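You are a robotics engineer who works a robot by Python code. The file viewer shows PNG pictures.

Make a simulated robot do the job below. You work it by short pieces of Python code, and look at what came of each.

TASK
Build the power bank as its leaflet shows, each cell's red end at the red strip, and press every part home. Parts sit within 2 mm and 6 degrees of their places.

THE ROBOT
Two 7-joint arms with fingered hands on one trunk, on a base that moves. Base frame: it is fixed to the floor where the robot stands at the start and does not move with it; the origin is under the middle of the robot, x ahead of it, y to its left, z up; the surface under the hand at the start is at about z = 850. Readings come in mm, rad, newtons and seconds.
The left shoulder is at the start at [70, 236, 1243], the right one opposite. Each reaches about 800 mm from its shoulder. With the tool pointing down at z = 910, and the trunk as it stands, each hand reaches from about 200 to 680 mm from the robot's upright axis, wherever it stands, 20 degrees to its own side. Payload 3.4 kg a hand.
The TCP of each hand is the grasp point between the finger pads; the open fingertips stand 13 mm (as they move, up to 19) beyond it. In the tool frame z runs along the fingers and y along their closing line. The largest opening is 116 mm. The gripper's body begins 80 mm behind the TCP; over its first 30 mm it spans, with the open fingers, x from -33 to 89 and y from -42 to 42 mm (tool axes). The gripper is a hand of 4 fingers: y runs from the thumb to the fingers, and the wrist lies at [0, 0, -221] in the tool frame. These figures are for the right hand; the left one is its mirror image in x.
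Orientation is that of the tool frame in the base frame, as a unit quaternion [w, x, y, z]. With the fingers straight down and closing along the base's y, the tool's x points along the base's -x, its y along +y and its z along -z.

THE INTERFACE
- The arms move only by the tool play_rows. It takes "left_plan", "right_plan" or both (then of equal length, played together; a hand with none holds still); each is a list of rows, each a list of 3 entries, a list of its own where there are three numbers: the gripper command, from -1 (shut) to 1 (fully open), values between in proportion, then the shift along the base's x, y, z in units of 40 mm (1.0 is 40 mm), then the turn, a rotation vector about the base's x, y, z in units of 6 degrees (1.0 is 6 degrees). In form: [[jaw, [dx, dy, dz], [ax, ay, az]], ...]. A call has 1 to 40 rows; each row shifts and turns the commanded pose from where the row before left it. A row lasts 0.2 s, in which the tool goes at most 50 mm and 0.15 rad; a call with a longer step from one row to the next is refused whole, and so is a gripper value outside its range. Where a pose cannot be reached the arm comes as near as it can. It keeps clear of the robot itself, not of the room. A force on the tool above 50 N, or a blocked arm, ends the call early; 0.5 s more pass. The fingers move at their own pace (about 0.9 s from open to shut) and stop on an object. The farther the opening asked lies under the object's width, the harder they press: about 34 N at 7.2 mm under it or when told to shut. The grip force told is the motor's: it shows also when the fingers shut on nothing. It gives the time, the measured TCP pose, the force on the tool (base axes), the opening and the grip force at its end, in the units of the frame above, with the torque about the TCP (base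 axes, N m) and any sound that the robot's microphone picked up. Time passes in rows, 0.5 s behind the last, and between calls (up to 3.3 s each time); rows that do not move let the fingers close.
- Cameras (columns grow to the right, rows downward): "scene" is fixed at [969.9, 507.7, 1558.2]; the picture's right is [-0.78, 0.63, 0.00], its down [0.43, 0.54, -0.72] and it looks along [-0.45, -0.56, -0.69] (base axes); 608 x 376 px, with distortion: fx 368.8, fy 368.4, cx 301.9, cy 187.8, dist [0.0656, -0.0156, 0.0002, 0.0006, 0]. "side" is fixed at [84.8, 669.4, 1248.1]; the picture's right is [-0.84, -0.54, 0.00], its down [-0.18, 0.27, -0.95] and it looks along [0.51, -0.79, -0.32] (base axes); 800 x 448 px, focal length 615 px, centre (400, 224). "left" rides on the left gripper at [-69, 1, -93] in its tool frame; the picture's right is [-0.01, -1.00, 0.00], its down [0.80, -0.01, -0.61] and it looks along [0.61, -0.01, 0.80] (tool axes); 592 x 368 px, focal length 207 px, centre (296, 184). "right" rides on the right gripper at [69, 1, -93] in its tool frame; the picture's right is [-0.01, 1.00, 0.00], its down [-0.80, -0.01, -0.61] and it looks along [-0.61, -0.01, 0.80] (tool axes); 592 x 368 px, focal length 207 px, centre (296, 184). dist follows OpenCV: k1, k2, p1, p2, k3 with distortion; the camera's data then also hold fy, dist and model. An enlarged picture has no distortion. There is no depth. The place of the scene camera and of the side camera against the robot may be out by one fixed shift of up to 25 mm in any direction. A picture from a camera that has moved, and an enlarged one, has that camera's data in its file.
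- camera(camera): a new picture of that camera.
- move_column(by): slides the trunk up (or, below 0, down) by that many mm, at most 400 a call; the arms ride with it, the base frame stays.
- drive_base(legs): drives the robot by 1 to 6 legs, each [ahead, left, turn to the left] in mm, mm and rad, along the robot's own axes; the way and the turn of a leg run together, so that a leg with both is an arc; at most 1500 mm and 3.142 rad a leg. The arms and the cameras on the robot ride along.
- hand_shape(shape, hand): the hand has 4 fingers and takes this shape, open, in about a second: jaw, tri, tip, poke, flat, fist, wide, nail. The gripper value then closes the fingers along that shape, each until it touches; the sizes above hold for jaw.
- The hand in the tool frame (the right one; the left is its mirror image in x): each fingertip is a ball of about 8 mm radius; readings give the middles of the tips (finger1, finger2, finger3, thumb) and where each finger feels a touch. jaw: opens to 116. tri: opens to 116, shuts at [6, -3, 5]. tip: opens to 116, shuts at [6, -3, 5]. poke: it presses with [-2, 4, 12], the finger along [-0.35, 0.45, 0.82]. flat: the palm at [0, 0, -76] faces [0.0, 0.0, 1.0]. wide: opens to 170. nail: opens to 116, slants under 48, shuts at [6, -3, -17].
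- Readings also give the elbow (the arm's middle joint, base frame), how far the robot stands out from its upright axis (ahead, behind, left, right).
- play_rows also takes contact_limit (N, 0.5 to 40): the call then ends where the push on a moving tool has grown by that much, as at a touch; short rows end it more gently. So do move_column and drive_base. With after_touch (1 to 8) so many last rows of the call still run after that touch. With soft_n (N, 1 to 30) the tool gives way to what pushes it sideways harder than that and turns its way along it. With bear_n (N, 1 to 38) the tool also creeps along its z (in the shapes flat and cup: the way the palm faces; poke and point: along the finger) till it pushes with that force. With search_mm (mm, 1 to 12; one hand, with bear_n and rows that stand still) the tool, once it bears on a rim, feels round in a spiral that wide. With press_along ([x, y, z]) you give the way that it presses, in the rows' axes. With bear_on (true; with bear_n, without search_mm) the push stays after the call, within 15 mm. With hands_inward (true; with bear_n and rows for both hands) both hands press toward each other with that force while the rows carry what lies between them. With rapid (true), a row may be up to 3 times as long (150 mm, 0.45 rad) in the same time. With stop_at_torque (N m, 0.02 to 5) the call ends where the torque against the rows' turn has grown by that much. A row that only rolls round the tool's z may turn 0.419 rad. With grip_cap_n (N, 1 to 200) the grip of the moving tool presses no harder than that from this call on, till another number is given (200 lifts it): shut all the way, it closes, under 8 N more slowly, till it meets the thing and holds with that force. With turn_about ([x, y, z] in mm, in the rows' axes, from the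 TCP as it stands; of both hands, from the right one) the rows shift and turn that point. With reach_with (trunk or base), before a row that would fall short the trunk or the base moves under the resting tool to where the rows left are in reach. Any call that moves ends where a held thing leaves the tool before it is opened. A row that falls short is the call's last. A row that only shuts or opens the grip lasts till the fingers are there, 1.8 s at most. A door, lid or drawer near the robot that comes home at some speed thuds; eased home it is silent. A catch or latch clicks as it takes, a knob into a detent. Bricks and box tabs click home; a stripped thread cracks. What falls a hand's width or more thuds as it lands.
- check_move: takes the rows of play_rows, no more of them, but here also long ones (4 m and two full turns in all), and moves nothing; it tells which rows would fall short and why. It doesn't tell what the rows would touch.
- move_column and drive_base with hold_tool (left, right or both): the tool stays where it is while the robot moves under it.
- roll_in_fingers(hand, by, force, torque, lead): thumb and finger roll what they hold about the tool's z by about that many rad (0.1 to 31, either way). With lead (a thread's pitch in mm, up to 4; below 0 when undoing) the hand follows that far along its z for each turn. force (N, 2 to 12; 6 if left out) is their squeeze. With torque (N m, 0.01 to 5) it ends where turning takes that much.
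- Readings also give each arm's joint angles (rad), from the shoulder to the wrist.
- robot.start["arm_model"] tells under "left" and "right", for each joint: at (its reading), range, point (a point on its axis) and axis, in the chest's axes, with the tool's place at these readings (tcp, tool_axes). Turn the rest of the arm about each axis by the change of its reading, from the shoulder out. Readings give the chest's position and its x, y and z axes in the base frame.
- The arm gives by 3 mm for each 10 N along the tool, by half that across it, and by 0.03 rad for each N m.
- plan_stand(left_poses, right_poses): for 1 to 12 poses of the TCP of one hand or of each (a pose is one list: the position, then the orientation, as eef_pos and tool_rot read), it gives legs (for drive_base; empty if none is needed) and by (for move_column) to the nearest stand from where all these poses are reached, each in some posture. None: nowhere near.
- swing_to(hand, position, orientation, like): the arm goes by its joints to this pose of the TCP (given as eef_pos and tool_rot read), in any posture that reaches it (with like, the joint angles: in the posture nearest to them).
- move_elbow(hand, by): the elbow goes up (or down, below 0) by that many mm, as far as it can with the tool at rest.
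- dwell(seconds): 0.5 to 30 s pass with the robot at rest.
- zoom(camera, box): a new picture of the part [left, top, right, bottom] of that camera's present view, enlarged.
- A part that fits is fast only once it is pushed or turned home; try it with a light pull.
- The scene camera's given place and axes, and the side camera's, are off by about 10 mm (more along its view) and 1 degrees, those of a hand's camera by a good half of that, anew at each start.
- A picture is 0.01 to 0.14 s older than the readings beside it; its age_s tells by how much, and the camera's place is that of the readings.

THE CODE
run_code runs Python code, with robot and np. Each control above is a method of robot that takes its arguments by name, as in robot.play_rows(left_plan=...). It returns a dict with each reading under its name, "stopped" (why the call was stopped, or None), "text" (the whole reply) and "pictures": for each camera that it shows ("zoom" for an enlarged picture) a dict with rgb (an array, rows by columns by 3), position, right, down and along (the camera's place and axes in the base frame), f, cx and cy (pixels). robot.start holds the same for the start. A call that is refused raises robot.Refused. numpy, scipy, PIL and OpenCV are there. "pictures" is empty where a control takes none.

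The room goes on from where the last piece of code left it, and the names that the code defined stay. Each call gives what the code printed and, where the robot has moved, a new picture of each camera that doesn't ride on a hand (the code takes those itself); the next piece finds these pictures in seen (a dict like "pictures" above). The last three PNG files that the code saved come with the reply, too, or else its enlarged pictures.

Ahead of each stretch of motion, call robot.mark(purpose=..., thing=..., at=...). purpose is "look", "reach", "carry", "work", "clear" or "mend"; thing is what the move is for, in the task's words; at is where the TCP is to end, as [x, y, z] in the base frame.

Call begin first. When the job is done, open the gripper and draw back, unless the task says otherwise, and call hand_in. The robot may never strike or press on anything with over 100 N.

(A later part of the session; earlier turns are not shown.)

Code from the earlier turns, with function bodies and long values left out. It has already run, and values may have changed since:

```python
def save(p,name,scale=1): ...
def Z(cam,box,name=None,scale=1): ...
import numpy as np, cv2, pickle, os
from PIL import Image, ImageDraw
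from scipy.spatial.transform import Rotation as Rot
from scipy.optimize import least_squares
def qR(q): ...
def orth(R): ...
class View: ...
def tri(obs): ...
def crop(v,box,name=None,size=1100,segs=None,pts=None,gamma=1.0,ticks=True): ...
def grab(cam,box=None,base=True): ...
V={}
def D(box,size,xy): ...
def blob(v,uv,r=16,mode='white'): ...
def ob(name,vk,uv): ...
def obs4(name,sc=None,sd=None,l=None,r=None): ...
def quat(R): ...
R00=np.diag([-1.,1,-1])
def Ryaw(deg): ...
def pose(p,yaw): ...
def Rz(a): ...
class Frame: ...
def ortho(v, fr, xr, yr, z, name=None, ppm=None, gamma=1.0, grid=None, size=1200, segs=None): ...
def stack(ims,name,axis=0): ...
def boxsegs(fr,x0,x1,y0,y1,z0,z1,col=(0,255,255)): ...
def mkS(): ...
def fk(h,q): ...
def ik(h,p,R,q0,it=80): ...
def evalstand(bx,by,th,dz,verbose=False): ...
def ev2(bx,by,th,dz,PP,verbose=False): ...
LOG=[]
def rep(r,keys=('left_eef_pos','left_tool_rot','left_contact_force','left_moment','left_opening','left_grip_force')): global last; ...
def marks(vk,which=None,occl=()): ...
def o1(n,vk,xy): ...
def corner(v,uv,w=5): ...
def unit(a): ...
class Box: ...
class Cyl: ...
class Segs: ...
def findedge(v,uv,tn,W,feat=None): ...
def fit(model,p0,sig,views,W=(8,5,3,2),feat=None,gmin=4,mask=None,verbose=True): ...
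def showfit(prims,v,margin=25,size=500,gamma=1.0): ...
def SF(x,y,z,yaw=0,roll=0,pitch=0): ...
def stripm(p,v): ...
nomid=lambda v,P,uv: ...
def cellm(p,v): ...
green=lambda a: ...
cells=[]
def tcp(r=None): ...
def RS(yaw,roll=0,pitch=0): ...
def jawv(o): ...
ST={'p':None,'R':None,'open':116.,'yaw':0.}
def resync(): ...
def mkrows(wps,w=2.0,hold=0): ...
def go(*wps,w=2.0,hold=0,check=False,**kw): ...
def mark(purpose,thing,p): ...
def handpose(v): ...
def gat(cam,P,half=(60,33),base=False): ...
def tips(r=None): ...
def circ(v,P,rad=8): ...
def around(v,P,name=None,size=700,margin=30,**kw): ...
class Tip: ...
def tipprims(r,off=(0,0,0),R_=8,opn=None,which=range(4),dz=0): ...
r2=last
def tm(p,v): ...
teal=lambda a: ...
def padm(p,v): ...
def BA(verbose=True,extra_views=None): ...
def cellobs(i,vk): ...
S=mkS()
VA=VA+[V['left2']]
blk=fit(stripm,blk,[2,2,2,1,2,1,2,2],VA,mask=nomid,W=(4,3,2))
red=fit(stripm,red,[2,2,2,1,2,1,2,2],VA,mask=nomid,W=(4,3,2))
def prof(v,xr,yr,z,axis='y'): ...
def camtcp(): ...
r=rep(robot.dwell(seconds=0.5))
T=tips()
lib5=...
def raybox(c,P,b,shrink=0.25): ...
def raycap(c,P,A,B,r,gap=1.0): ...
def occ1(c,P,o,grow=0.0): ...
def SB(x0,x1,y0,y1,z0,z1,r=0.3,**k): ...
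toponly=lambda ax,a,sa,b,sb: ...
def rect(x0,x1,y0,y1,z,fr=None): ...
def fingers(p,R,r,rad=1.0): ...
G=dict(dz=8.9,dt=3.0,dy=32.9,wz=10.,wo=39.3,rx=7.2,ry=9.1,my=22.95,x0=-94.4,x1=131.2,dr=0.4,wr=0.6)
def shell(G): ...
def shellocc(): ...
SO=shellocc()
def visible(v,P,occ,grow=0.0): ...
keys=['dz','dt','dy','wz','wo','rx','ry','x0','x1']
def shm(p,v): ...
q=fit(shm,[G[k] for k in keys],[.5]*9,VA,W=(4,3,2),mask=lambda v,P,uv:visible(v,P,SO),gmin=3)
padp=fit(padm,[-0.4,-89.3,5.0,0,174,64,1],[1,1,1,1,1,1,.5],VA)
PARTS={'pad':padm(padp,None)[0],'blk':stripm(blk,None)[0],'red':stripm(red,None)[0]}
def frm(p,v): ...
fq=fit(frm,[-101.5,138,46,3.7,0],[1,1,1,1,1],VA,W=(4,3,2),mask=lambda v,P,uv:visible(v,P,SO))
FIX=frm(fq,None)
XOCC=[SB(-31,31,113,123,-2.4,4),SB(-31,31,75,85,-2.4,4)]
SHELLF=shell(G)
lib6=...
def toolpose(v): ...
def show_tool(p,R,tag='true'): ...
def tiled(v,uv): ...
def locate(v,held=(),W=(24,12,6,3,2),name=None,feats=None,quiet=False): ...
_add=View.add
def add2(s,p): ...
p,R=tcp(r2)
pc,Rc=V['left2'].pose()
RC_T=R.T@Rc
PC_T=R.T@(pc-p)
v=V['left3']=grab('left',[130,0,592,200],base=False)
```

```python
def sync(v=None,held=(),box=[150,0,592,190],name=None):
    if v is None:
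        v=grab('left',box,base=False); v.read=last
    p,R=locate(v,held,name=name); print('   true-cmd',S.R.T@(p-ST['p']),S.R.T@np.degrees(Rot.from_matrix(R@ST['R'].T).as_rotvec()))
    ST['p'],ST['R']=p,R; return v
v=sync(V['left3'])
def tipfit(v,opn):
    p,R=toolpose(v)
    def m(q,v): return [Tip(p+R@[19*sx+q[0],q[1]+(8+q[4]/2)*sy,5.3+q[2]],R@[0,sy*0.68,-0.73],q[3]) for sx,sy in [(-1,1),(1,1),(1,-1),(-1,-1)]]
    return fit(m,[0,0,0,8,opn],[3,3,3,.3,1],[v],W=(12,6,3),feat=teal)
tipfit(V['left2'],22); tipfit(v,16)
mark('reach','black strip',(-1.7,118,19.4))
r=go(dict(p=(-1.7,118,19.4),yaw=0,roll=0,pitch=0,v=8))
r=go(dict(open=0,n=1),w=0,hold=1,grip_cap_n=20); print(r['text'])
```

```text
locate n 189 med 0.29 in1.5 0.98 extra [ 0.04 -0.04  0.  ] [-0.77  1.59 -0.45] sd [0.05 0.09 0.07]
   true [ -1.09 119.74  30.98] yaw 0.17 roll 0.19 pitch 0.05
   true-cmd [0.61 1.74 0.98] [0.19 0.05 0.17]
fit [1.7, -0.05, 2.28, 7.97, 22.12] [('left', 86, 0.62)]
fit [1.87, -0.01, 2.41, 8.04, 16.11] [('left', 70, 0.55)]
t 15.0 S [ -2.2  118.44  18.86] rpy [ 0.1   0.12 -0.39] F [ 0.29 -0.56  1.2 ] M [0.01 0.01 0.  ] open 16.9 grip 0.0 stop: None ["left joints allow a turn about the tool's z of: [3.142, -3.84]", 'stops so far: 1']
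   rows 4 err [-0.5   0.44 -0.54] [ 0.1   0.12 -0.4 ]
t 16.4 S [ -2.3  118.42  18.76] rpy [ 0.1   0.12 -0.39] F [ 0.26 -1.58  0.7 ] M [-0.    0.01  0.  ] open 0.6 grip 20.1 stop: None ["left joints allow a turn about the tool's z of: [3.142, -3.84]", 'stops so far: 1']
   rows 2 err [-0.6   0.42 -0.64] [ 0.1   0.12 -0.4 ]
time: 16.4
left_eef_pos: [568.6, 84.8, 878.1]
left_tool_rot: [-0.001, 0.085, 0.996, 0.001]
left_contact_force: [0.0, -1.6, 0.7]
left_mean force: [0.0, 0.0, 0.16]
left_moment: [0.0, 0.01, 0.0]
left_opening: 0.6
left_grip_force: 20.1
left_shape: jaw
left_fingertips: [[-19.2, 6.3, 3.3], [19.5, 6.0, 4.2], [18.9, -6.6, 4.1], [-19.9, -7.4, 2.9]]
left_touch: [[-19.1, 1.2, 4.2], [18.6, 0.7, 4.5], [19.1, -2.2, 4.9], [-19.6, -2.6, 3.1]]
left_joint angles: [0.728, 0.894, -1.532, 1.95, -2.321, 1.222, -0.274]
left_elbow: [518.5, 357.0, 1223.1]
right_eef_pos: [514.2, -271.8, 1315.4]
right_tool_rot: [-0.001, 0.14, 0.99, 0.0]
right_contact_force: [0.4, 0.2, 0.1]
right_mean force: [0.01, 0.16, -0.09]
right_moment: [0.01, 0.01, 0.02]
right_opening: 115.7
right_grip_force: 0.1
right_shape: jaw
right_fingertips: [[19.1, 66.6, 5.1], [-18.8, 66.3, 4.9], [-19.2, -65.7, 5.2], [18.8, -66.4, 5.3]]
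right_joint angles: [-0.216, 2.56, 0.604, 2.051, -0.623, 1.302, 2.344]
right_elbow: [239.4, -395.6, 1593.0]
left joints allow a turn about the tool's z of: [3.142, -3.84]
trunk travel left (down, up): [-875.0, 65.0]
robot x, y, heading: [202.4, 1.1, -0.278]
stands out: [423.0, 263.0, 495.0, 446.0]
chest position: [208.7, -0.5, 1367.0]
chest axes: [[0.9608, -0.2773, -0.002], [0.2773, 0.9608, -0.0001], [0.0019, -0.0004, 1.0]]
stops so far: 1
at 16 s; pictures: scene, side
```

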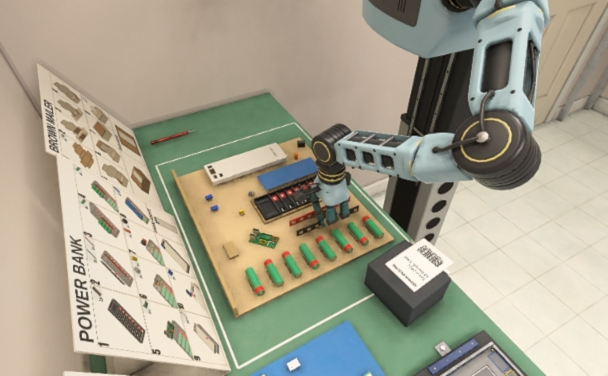

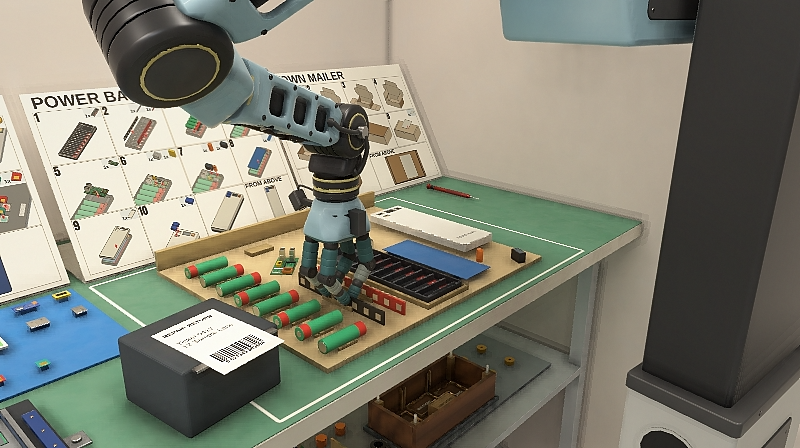

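```python
mark('carry','black strip',(0,34.75,35))
r=go(dict(d=(0,0,12),v=8),dict(p=(-1.7,116,54),v=20),dict(p=(0,36,54),v=28),dict(p=(0,34.75,35),v=12),hold=1)
def heldbox(fr_tool,h): return Box(fr_tool,h)
def look3(P,box=[150,0,592,190],held=(),fixed=True):
    v=sync(held=held,box=box)
    vs_=[v]
    if fixed:
        vs_+=[gat('side',P),gat('scene',P)]
    return vs_
def omask(held=(),occ=None):
    def f(v,P,uv):
        return visible(v,P,(SO if occ is None else occ)+list(PARTS.values()))&visible(v,P,fingers(ST['p'],ST['R'],last,0.85)+list(held))&tiled(v,uv)
    return f
del PARTS['blk']
g=np.array([0,34.75,33,0,175.85,2.6,19.85,0])
Pts=S.w([[-90,35,34],[90,35,34],[-90,35,0],[90,35,0]])
vv=look3(Pts,held=stripm(g,None))
def stripm2(p,v): return [Box(SF(p[0],p[1],p[2],p[3],p[4],p[5]),[175.85/2,1.3,19.85/2],0.5)]
q=fit(stripm2,[0,34.75,23.1,0,0,0],[2,2,2,1,3,1],vv,W=(12,6,3,2),mask=omask(),gmin=2)
for v in vv: fit(stripm2,q,[1,1,0.01,1,0.01,0.01],[v],W=(3,2),mask=omask(),gmin=2)
stack([showfit(stripm2(q,v),v,size=s_,gamma=0.7) for v,s_ in zip(vv[1:],(1000,1000))],'a.png');
crop(vv[0],[1300,0,2500,1150],'b.png',1000,gamma=0.6);
```

```text
t 18.8 S [-0.36 33.5  35.66] rpy [ 0.22  0.13 -0.39] F [ 0.56  0.29 -0.4 ] M [-0.01 -0.   -0.02] open 0.6 grip 20.0 stop: None ["left joints allow a turn about the tool's z of: [3.316, -3.665]", 'stops so far: 1']
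   rows 11 err [-0.36 -1.25  0.66] [ 0.22  0.13 -0.4 ]
   locate n 165 med 0.26 in1.5 0.96 extra [-0.04 -0.05  0.06] [-0.37  0.44  0.03] sd [0.06 0.11 0.07]
   true [ 0.06 34.84 35.02] yaw -0.38 roll 0.29 pitch 0.16
   true-cmd [0.06 0.09 0.02] [ 0.29  0.16 -0.38]
fit [0.11, 34.41, 23.97, -0.63, -1.2, -0.36] [('left', 28, 0.54), ('side', 51, 0.49), ('scene', 44, 0.73)]
fit [0.11, 34.44, 23.97, -0.65, -1.2, -0.36] [('left', 28, 0.61)]
fit [0.1, 34.4, 23.97, -0.57, -1.19, -0.36] [('side', 51, 0.54)]
fit [0.44, 34.45, 23.97, -0.92, -1.19, -0.36] [('scene', 44, 0.38)]
at 19 s; pictures: scene, side, a.png, b.png
```

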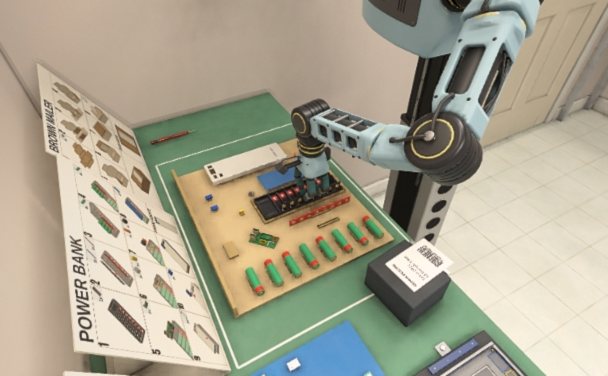

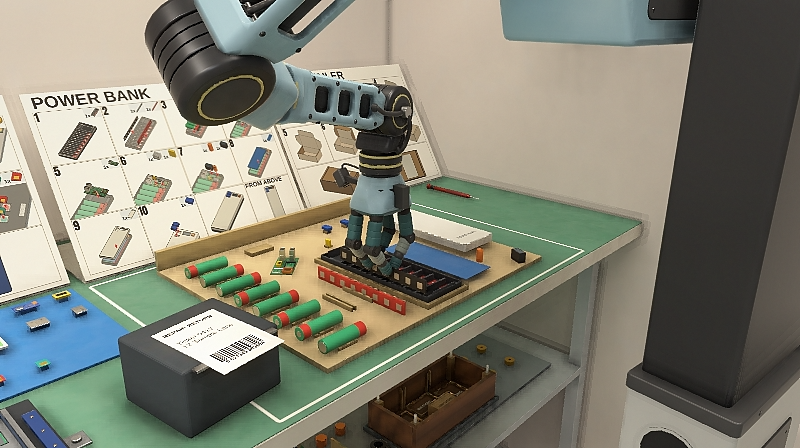

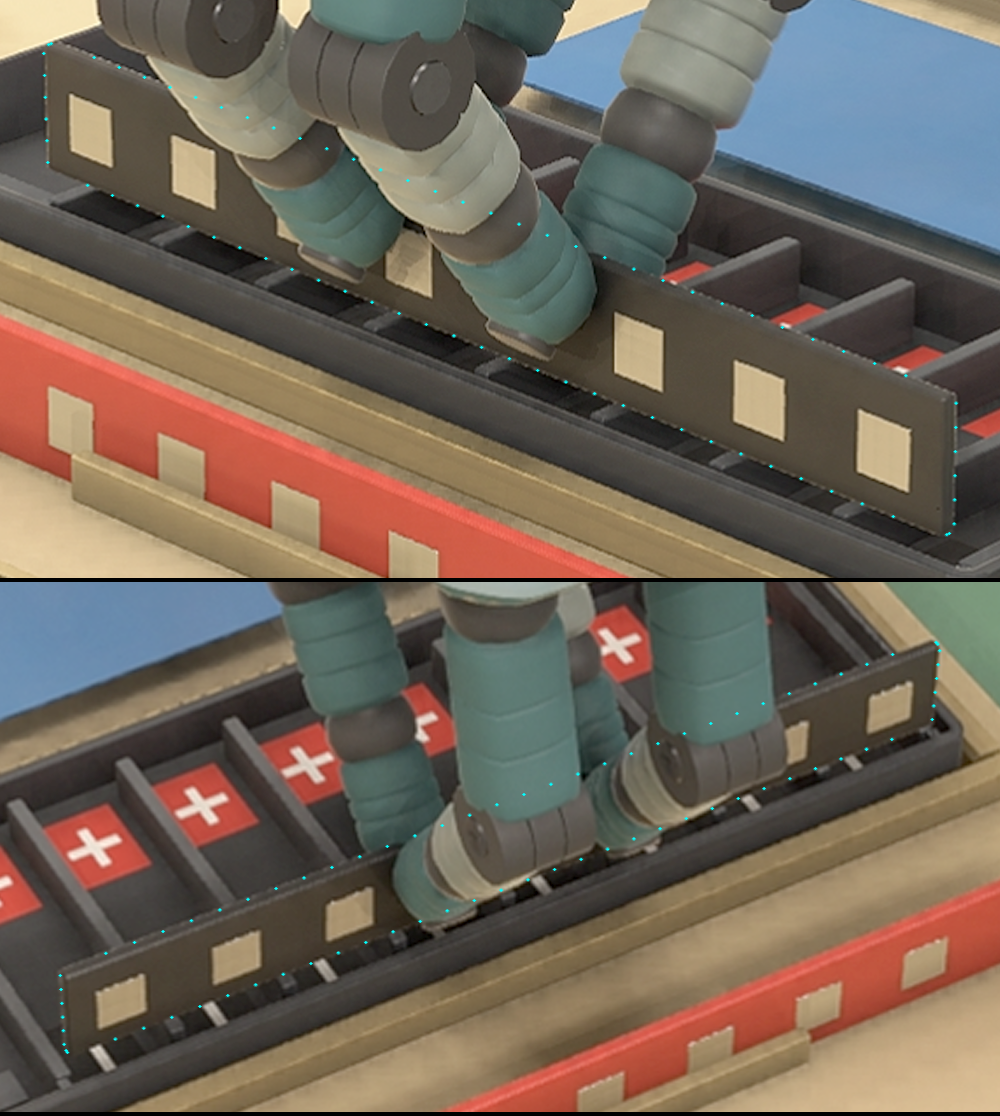

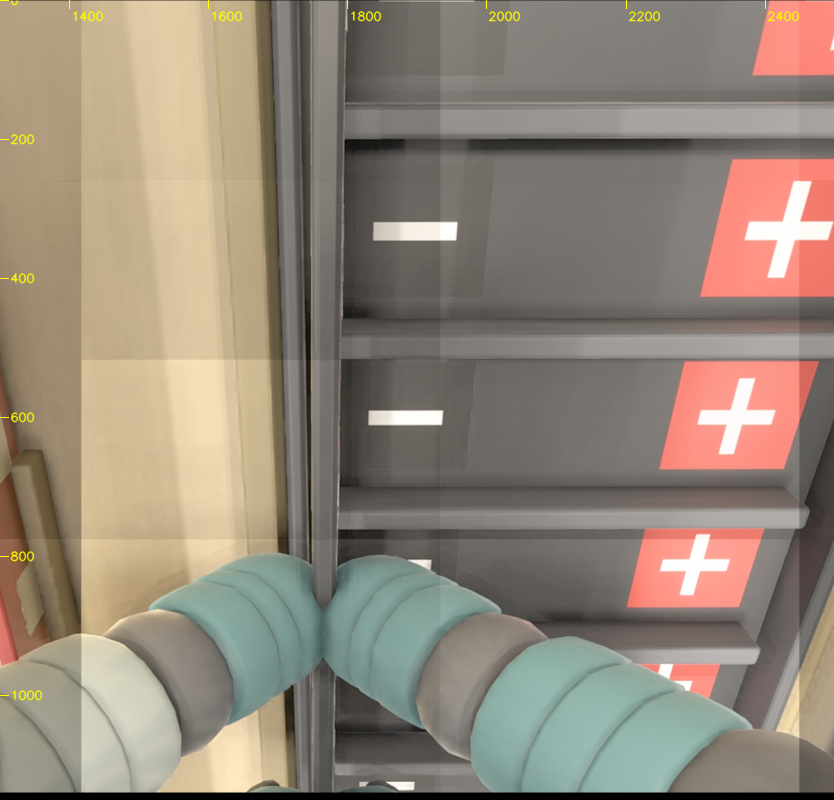

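```python
def sq(fr,a,zc,side,yo=1.35):
    out=[]
    for i in range(8):
        x=22.2*(i-3.5); c=[(x-a,side*yo,zc-a),(x+a,side*yo,zc-a),(x+a,side*yo,zc+a),(x-a,side*yo,zc+a)]
        out+=[(fr.w(c[j]),fr.w(c[(j+1)%4])) for j in range(4)]
    return Segs(out,step=2.5)
def sqm(p,v):
    fr=PARTS['red'].fr; return [sq(fr,p[0],p[1],np.sign(fr.l(v.pose()[0])[1]),p[2])]
SQ=fit(sqm,[4.5,-0.7,1.4],[1,1,.3],[V[k] for k in('side0','scene0','right0','right1','left0')],mask=nomid,W=(5,3,2))
def stripm2(p,v):
    fr=SF(p[0],p[1],p[2],p[3],p[4],p[5]); o=[Box(fr,[175.85/2,1.3,19.85/2],0.5)]
    yc=fr.l(v.pose()[0])[1] if v is not None else 0
    if abs(yc)>20: o.append(sq(fr,SQ[0],SQ[1],np.sign(yc),SQ[2]))
    return o
q=fit(stripm2,q,[2,2,2,1,3,1],vv,W=(4,3,2),mask=omask(),gmin=2)
for v in vv: fit(stripm2,q,[1,1,0.01,1,0.01,0.01],[v],W=(3,2),mask=omask(),gmin=2)
```

```text
fit [4.54, -0.69, 1.46] [('side', 76, 0.12), ('scene', 76, 0.25), ('right', 76, 0.24), ('right', 54, 0.26), ('left', 61, 0.25)]
fit [0.14, 34.42, 24.04, -0.64, -1.12, -0.36] [('left', 28, 0.51), ('side', 97, 0.24), ('scene', 93, 0.27)]
fit [0.14, 34.43, 24.04, -0.64, -1.12, -0.36] [('left', 28, 0.66)]
fit [0.13, 34.43, 24.04, -0.62, -1.12, -0.36] [('side', 97, 0.26)]
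fit [0.24, 34.48, 24.04, -0.74, -1.12, -0.36] [('scene', 93, 0.34)]
at 19 s; pictures: none, as the robot has not moved
```

```python
def aim(now,tgt,**kw):
    dR=tgt.R@now.R.T; p=tgt.o+dR@(ST['p']-now.o); R=dR@ST['R']
    e=Rot.from_matrix(S.R.T@R@R00.T).as_euler('zxy',degrees=True)
    y=e[0]+360*round((kw.pop('near',ST['yaw'])-e[0])/360)
    return dict(p=S.l(p),yaw=y,roll=e[1],pitch=e[2],**kw)
def stripfr(q): return SF(*q)
w_=aim(stripfr(q),SF(0,34.75,21.2,0,-0.2),v=3); print(w_)
mark('carry','black strip',w_['p'])
r=go(w_,w=1,hold=1)
g=[0,34.75,21.2,0,-0.2,0]
vv=look3(S.w([[-90,35,31],[90,35,31],[-90,35,8],[90,35,8]]),held=stripm2(g,None),box=[200,0,500,125])
q=fit(stripm2,g,[2,2,2,1,3,1],vv,W=(6,4,3,2),mask=omask(),gmin=2)
```

```text
{'p': array([-0.02, 34.99, 32.19]), 'yaw': np.float64(0.27437722466289083), 'roll': np.float64(1.2116149492790713), 'pitch': np.float64(0.5171039433799178), 'v': 3}
t 19.9 S [-0.06 34.16 33.86] rpy [0.77 0.41 0.3 ] F [-0.25  0.26 -0.1 ] M [-0.04 -0.03  0.01] open 1.3 grip 20.4 stop: None ["left joints allow a turn about the tool's z of: [3.316, -3.665]", 'stops so far: 1']
   rows 3 err [-0.05 -0.83  1.67] [-0.44 -0.11  0.03]
   locate n 111 med 0.29 in1.5 0.98 extra [-0.19 -0.35 -0.21] [ 0.99  0.5  -0.4 ] sd [0.22 0.2  0.13]
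   true [ 0.03 34.77 33.56] yaw 0.23 roll 1.22 pitch 0.46
   true-cmd [ 0.05 -0.22  1.38] [ 0.   -0.06 -0.04]
fit [-0.06, 34.53, 22.11, -0.16, -0.28, -0.11] [('left', 17, 0.34), ('side', 103, 0.25), ('scene', 92, 0.31)]
at 20 s; pictures: scene, side, 236_zoom.png, 237_zoom.png, 238_zoom.png
```

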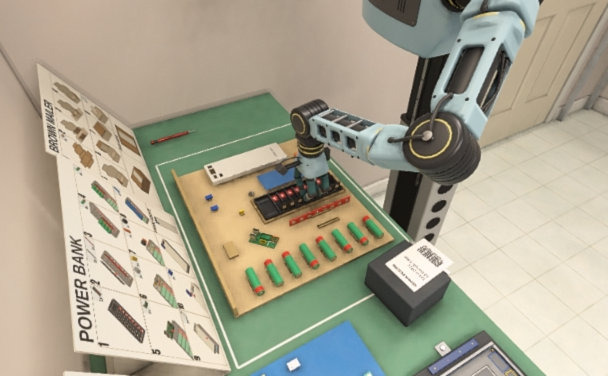

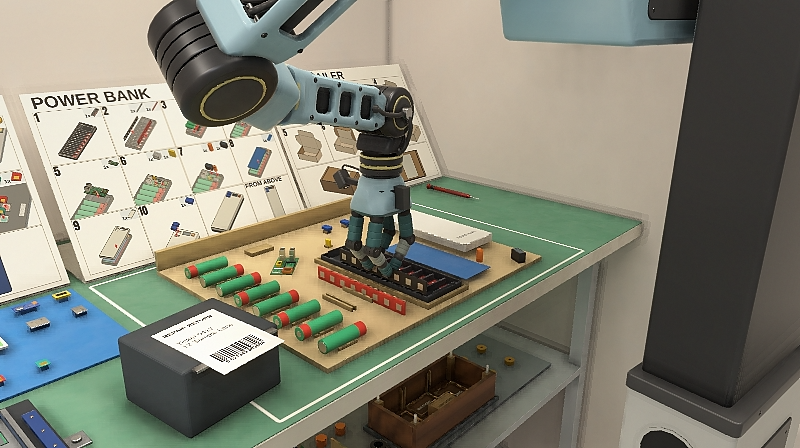

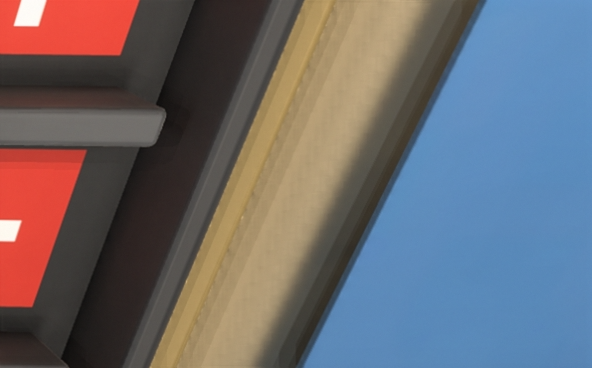

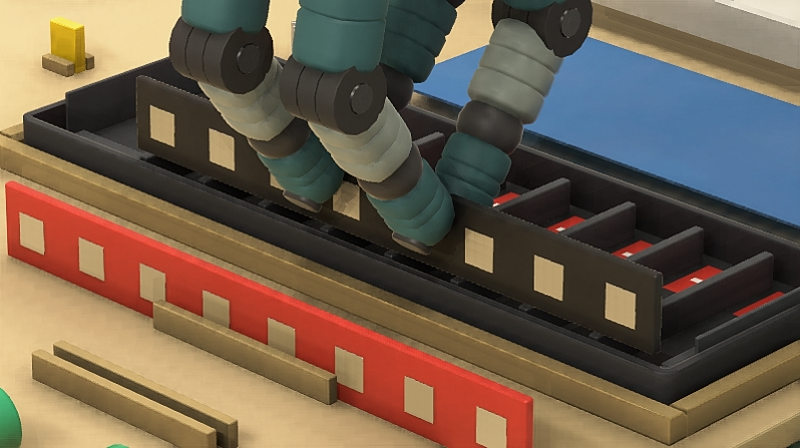

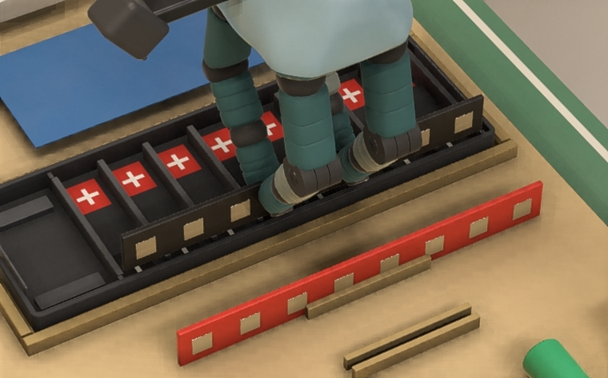

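```python
w_=aim(stripfr(q),SF(0,34.78,8.0,0,-0.2),v=2.5); print(w_)
mark('carry','black strip',w_['p'])
r=go(w_,w=0,contact_limit=6)
def stripcheck(g,cams=('side','scene'),name='a.png'):
    Pts=S.w([[-90,g[1],g[2]+11],[90,g[1],g[2]+11],[-90,g[1],g[2]-8],[90,g[1],g[2]-8]])
    vv=[gat(c,Pts) for c in cams]
    q=fit(stripm2,g,[2,0.5,2,0.5,2,1],vv,W=(10,6,3,2),mask=omask(),gmin=2)
    Image.fromarray(showfit(stripm2(q,vv[0]),vv[0],size=1000,gamma=0.7)).save(name)
    return q,vv
q,vv=stripcheck([0,34.7,S.l(ST['p'])[2]-11.2,0,0,0])
```

```text
{'p': array([ 0.11, 35.  , 19.45]), 'yaw': np.float64(0.3877149042862069), 'roll': np.float64(1.2930689297805473), 'pitch': np.float64(0.5763685764812858), 'v': 2.5}
t 21.3 S [-0.16 34.14 30.16] rpy [0.89 0.42 0.3 ] F [ 0.15 -0.28  1.2 ] M [-0.02  0.03  0.  ] open 2.5 grip 20.2 stop: stopped in row 5 (left hand): the force on the tool changed by as much as was asked; the commanded pose now lies on the row's line, as far along as the tool got ["left joints allow a turn about the tool's z of: [3.316, -3.665]", 'stops so far: 1', "stopped in row 5 (left hand): the force on the tool changed by as much as was asked; the commanded pose now lies on the row's line, as far along as the tool got"]
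fit [-0.2, 33.81, 18.99, -0.65, 0.5, 0.07] [('side', 99, 0.29), ('scene', 92, 0.27)]
at 21 s; pictures: scene, side, a.png
```

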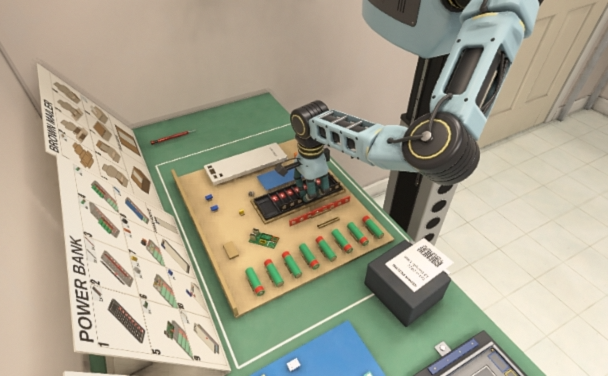

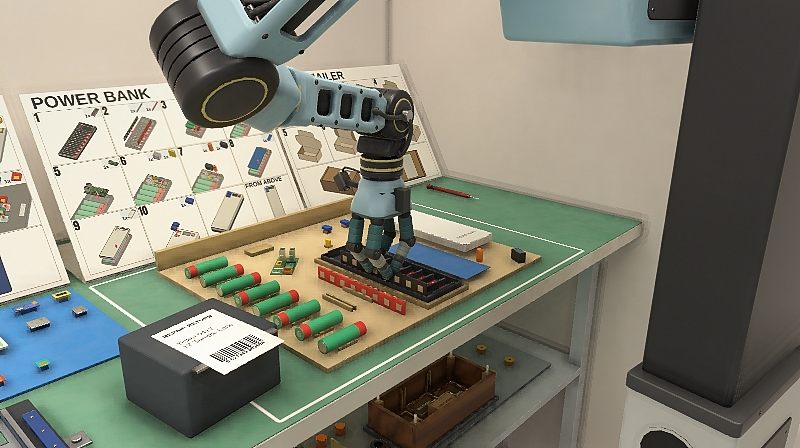

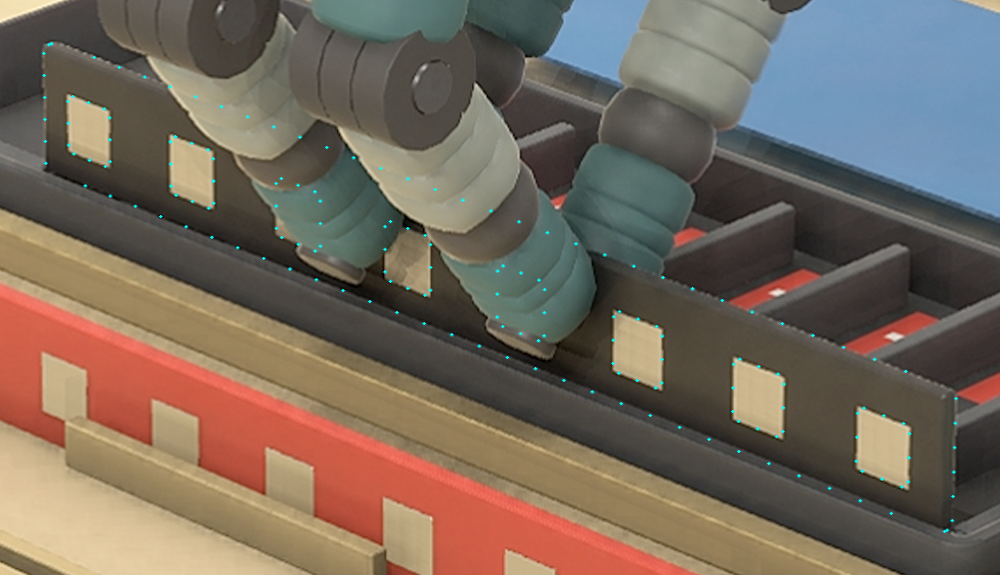

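```python
mark('mend','black strip',(0,35.5,21))
r=go(dict(d=(0.15,1.4,0.2),yaw=ST['yaw']+0.4,n=2),w=0,hold=1)
q,vv=stripcheck([0,35,19,0,0,0])
```

```text
t 21.9 S [-0.62 35.08 30.06] rpy [0.89 0.41 0.76] F [-1.05 -0.38 -1.1 ] M [-0.    0.02  0.  ] open 2.2 grip 19.9 stop: None ["left joints allow a turn about the tool's z of: [3.316, -3.665]", 'stops so far: 1']
   rows 3 err [-0.61 -0.46 -0.3 ] [-0.    0.   -0.03]
fit [-0.16, 34.85, 18.65, -0.19, 0.63, 0.08] [('side', 71, 0.22), ('scene', 92, 0.26)]
at 22 s; pictures: scene, side, a.png
```

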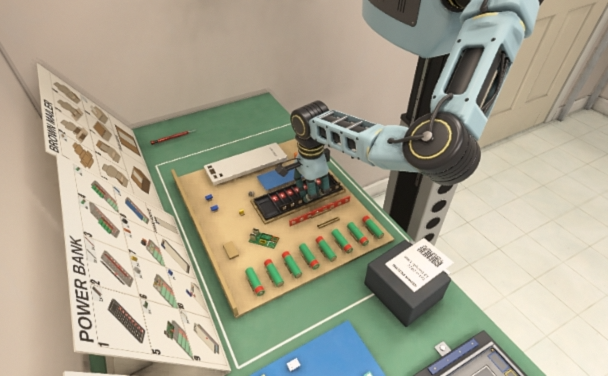

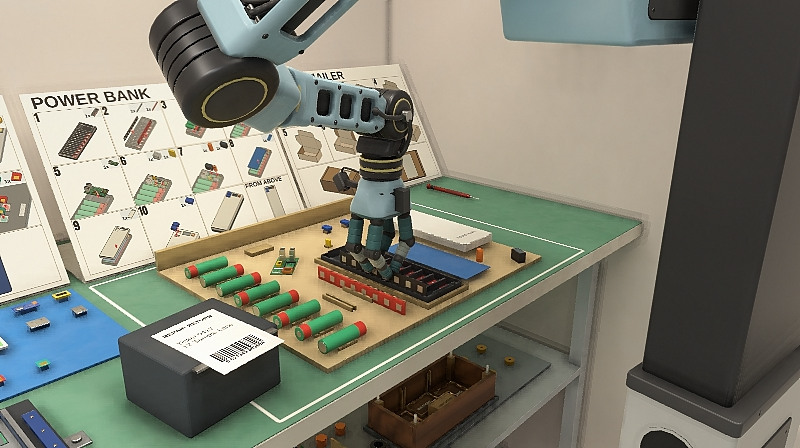

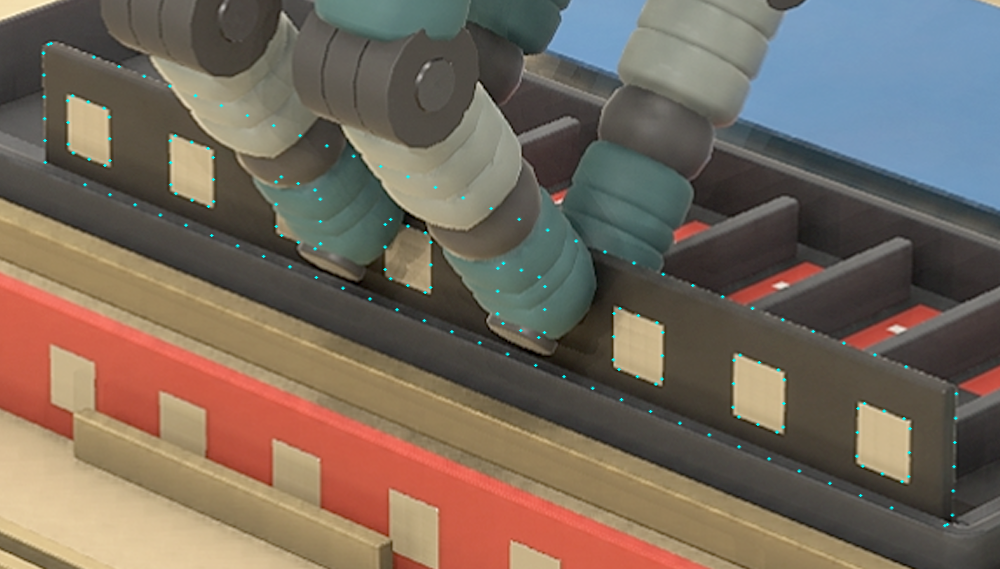

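```python
mark('work','black strip',(0,35,20))
r=go(dict(d=(0,0,-11),v=2.5),w=0,contact_limit=10)
print(r['left_touch'],r['left_fingertips'])
q,vv=stripcheck([0,34.8,S.l(ST['p'])[2]-11.2,0,0,0])
```

```text
t 23.7 S [-0.31 35.03 22.46] rpy [0.65 0.51 0.76] F [-0.92 -1.17  1.9 ] M [-0.03  0.09  0.  ] open 2.7 grip 19.7 stop: stopped in row 5 (left hand): the force on the tool changed by as much as was asked; the commanded pose now lies on the row's line, as far along as the tool got ["left joints allow a turn about the tool's z of: [3.316, -3.665]", 'stops so far: 1', "stopped in row 5 (left hand): the force on the tool changed by as much as was asked; the commanded pose now lies on the row's line, as far along as the tool got"]
[[-17.4, 0.5, 4.2], [18.8, 1.3, 3.8], [18.3, -2.3, 5.6], [-19.0, -2.0, 3.0]] [[-19.2, 6.3, 3.3], [19.5, 6.0, 4.2], [18.8, -5.9, 4.0], [-19.9, -7.4, 2.9]]
fit [-0.21, 34.99, 12.16, -0.23, 0.61, 0.49] [('side', 36, 0.27), ('scene', 54, 0.24)]
at 24 s; pictures: scene, side, a.png
```

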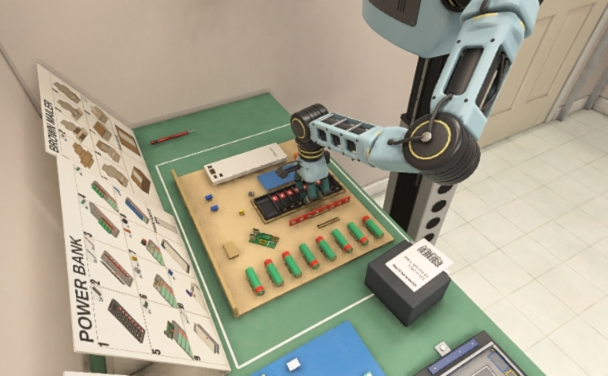

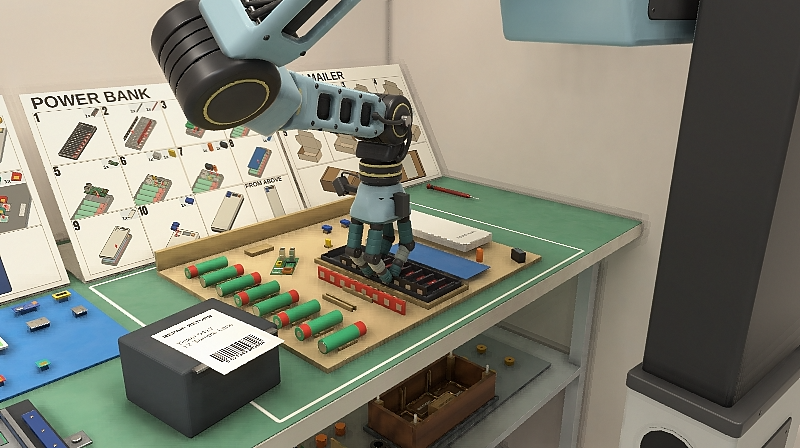

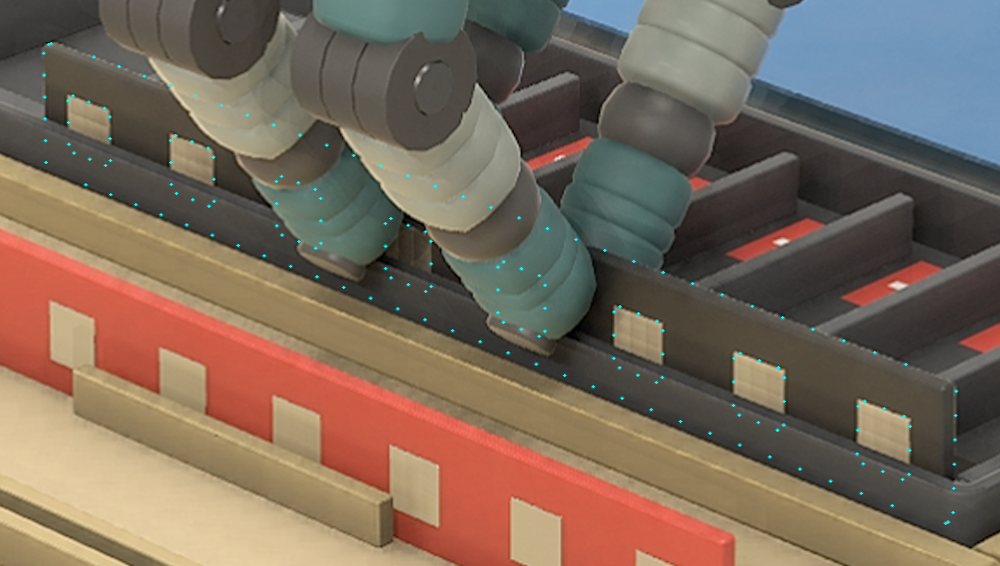

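```python
mark('work','black strip',(0,35,19))
r=go(dict(d=(0,0,-6),v=1.5),w=0,hold=2,contact_limit=20)
print(r['left_touch'],r['left_fingertips'])
q,vv=stripcheck([0,34.8,10.5,0,0,0])
```

```text
t 25.1 S [-0.42 34.51 22.26] rpy [0.65 0.51 0.87] F [-0.52  1.94 15.4 ] M [-0.1   0.16  0.  ] open 2.6 grip 20.0 stop: None ["left joints allow a turn about the tool's z of: [3.316, -3.665]", 'stops so far: 1']
   rows 6 err [-0.12 -0.53  5.8 ] [ 0.   -0.    0.11]
[[-18.0, 0.4, 4.4], [19.4, 1.5, 4.9], [18.5, -2.9, 5.4], [-18.8, -2.7, 5.3]] [[-19.2, 6.3, 3.3], [19.5, 6.0, 4.2], [19.6, -6.0, 2.8], [-19.9, -7.4, 2.9]]
fit [-0.39, 34.98, 11.79, -0.36, 0.33, 0.56] [('side', 37, 0.26), ('scene', 57, 0.23)]
at 25 s; pictures: scene, side, a.png
```

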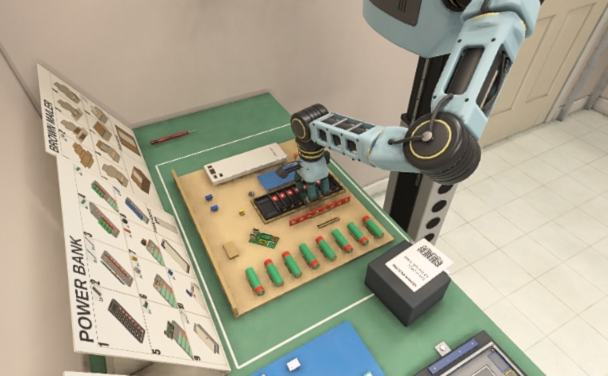

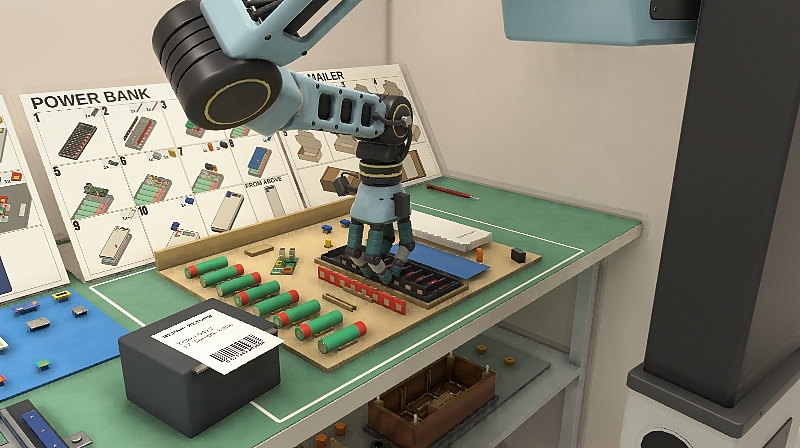

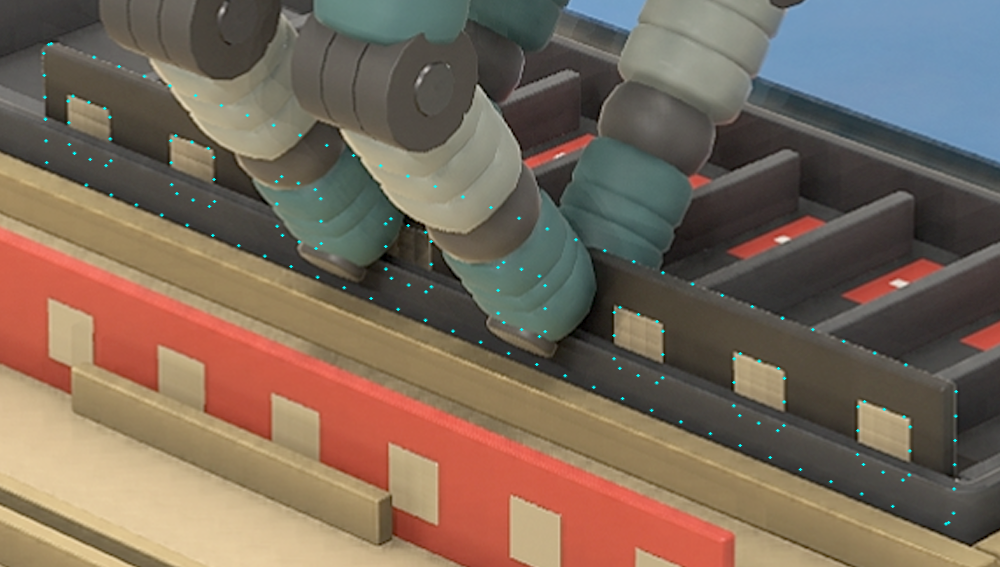

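```python
mark('work','black strip',(0,34.8,30))
p0=S.l(ST['p'])
r=go(dict(d=(0,0,5),open=9,n=1.5),dict(p=(p0[0],p0[1],38),yaw=0.3,roll=0.2,pitch=0.2,v=10),dict(open=0,n=1),w=1,hold=1,grip_cap_n=34)
print(r.get('left_touch'),r['left_fingertips'])
v=sync(box=[200,0,500,125])
q,vv=stripcheck([0,34.8,11,0,0,0])
```

```text
t 27.7 S [-1.16 36.51 39.46] rpy [0.56 0.16 0.76] F [-0.49 -0.69  0.9 ] M [ 0.   -0.01 -0.01] open 0.0 grip 34.3 stop: None ["left joints allow a turn about the tool's z of: [3.316, -3.665]", 'stops so far: 1']
   rows 7 err [-0.85  1.48  1.46] [ 0.36 -0.04  0.46]
None [[-19.3, 3.4, 3.8], [18.8, 5.1, 3.2], [17.7, -3.3, 4.1], [-19.0, -4.2, 2.7]]
   locate n 119 med 0.32 in1.5 0.92 extra [-0.02 -0.27 -0.11] [ 0.61  1.22 -0.53] sd [0.22 0.18 0.11]
   true [-0.76 36.26 38.98] yaw 0.74 roll 0.79 pitch 0.21
   true-cmd [-0.45  1.23  0.98] [0.6  0.   0.44]
fit [-0.14, 34.85, 11.14, 0.12, 1.19, 0.68] [('side', 93, 0.25), ('scene', 56, 0.02)]
at 28 s; pictures: scene, side, a.png
```

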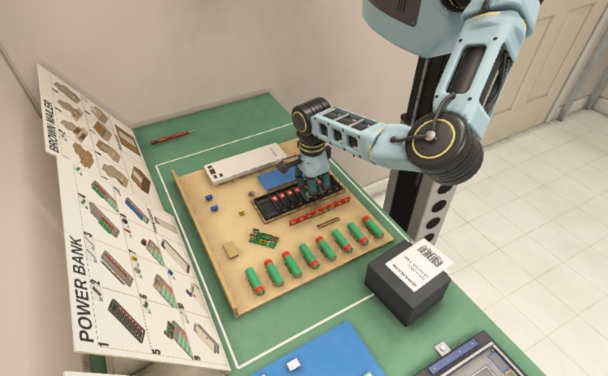

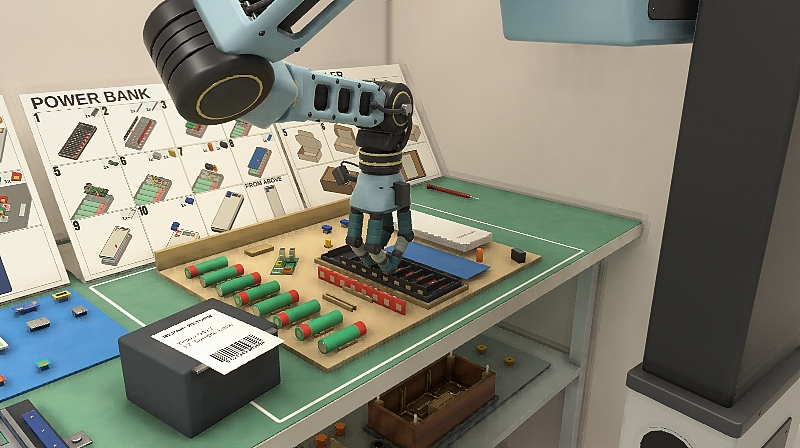

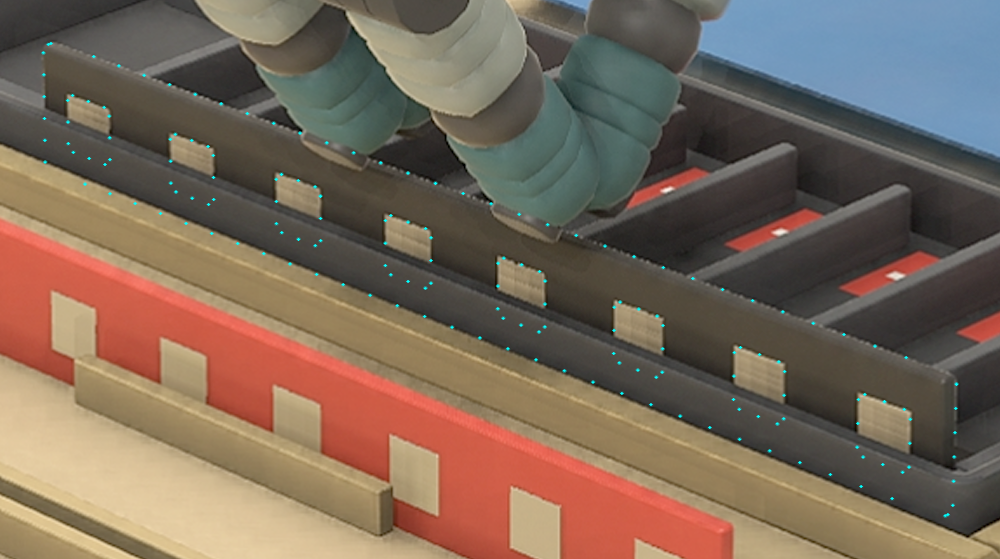

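```python
mark('work','black strip',(0,34.8,29))
r=go(dict(p=(-0.5,35.2,34),v=4),dict(d=(0,0,-11),v=2),w=0,hold=1,contact_limit=22)
print(r.get('left_touch'),r['left_fingertips'])
q,vv=stripcheck([0,34.8,10.5,0,0,0])
```

```text
t 29.7 S [-0.11 34.46 29.76] rpy [ 0.36 -0.2   0.87] F [-0.29  1.17 21.8 ] M [-0.02 -0.05  0.05] open 0.0 grip 4.7 stop: None ["left joints allow a turn about the tool's z of: [3.316, -3.665]", 'heard: snap', 'stops so far: 1']
   rows 8 err [ 0.39 -0.74  6.76] [-0.43 -0.41  0.13]
[None, None, [18.8, 0.0, 7.4], [-19.0, -1.5, 6.8]] [[-19.1, 4.6, 5.5], [18.8, 5.1, 3.2], [17.7, -3.3, 4.1], [-18.9, -3.0, 3.4]]
fit [-0.07, 34.52, 9.82, -0.13, 3.87, -0.19] [('side', 33, 0.22), ('scene', 50, 0.1)]
at 30 s; pictures: scene, side, a.png
```

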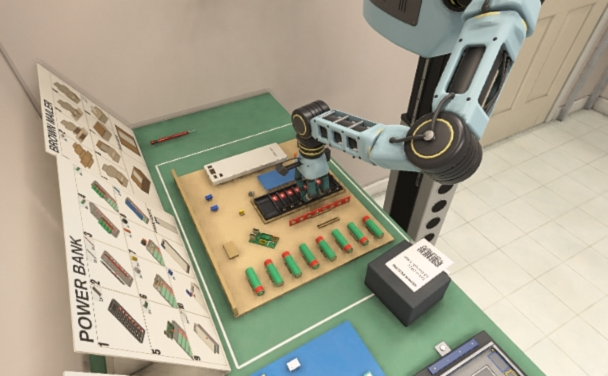

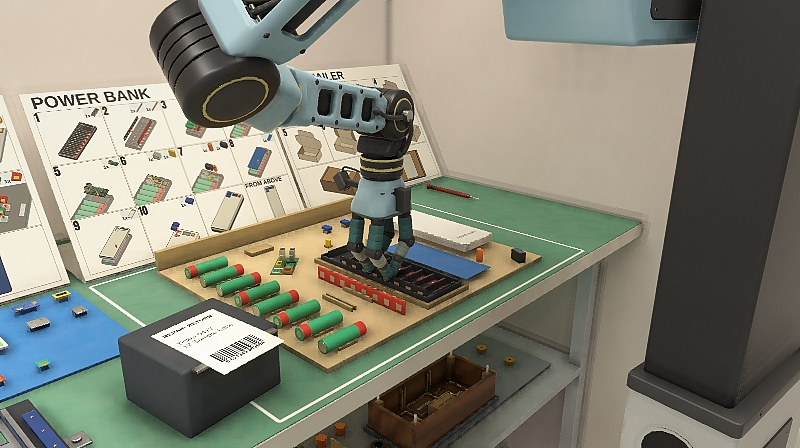

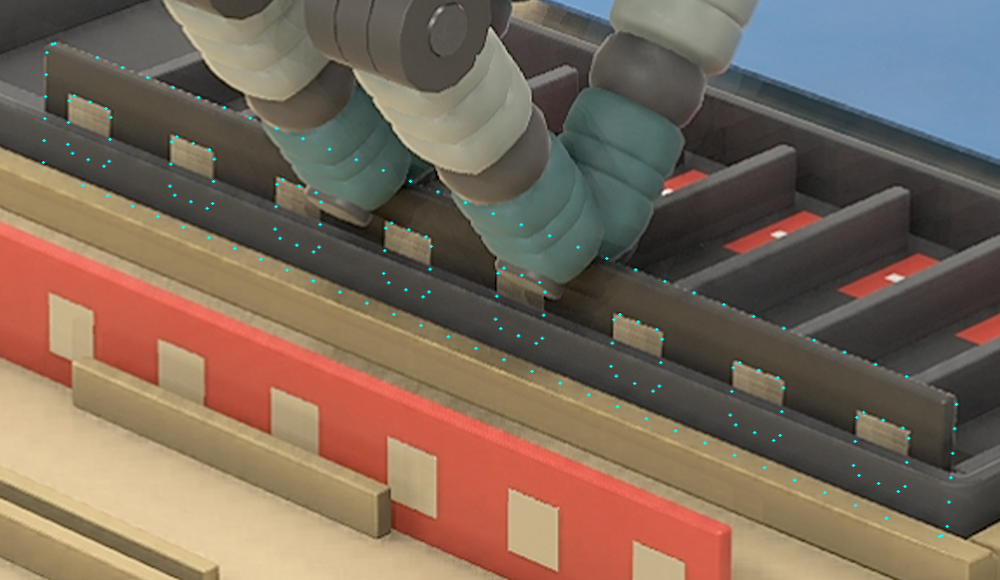

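```python
mark('reach','red strip',(-1.7,80,30))
r=go(dict(p=(-0.5,35.2,42),v=14),dict(p=(-1.7,80,44),yaw=0,roll=0,pitch=0,open=16,v=25),dict(p=(-1.7,80,30),v=10),hold=1)
PARTS['blk']=stripm2([0,34.7,9.9,0,0,0],None)[0]
v=sync(box=[200,0,592,125])
q,vv=stripcheck([0,34.7,9.9,0,1,0])
q=fit(stripm2,q,[2,2,2,1,3,1],vv+[v],W=(6,4,3,2),mask=omask(),gmin=2)
shq=fit(lambda p,v:[Box(SF((G['x0']+G['x1'])/2+p[0],p[1],4.05,p[2]),[(G['x1']-G['x0'])/2,G['wo'],6.45],0.6,skip=toponly)],[0,0,0],[1,1,1],vv,W=(4,3,2),mask=omask())
```

```text
t 31.6 S [-1.79 80.29 29.56] rpy [-0.23 -0.02 -0.04] F [-0.64  0.2   0.2 ] M [0.01 0.03 0.02] open 15.0 grip 0.1 stop: None ["left joints allow a turn about the tool's z of: [3.142, -3.84]", 'stops so far: 1']
   rows 8 err [-0.09  0.29 -0.44] [-0.23 -0.02 -0.04]
   locate n 110 med 0.75 in1.5 0.79 extra [ 0.09 -0.24 -0.13] [ 0.7   1.29 -2.18] sd [0.09 0.22 0.15]
   true [-0.98 80.42 30.55] yaw -0.05 roll 0.22 pitch -0.21
   true-cmd [0.72 0.42 0.55] [ 0.22 -0.21 -0.05]
fit [0.06, 35.37, 9.99, 0.05, 1.66, -0.05] [('side', 39, 0.24), ('scene', 48, 0.1)]
fit [0.03, 35.35, 9.91, -0.07, 2.53, 0.03] [('side', 39, 0.26), ('scene', 48, 0.2), ('left', 23, 0.15)]
fit [0.1, 0.41, 0.13] [('side', 15, 0.02), ('scene', 14, 0.13)]
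at 32 s; pictures: scene, side, a.png
```

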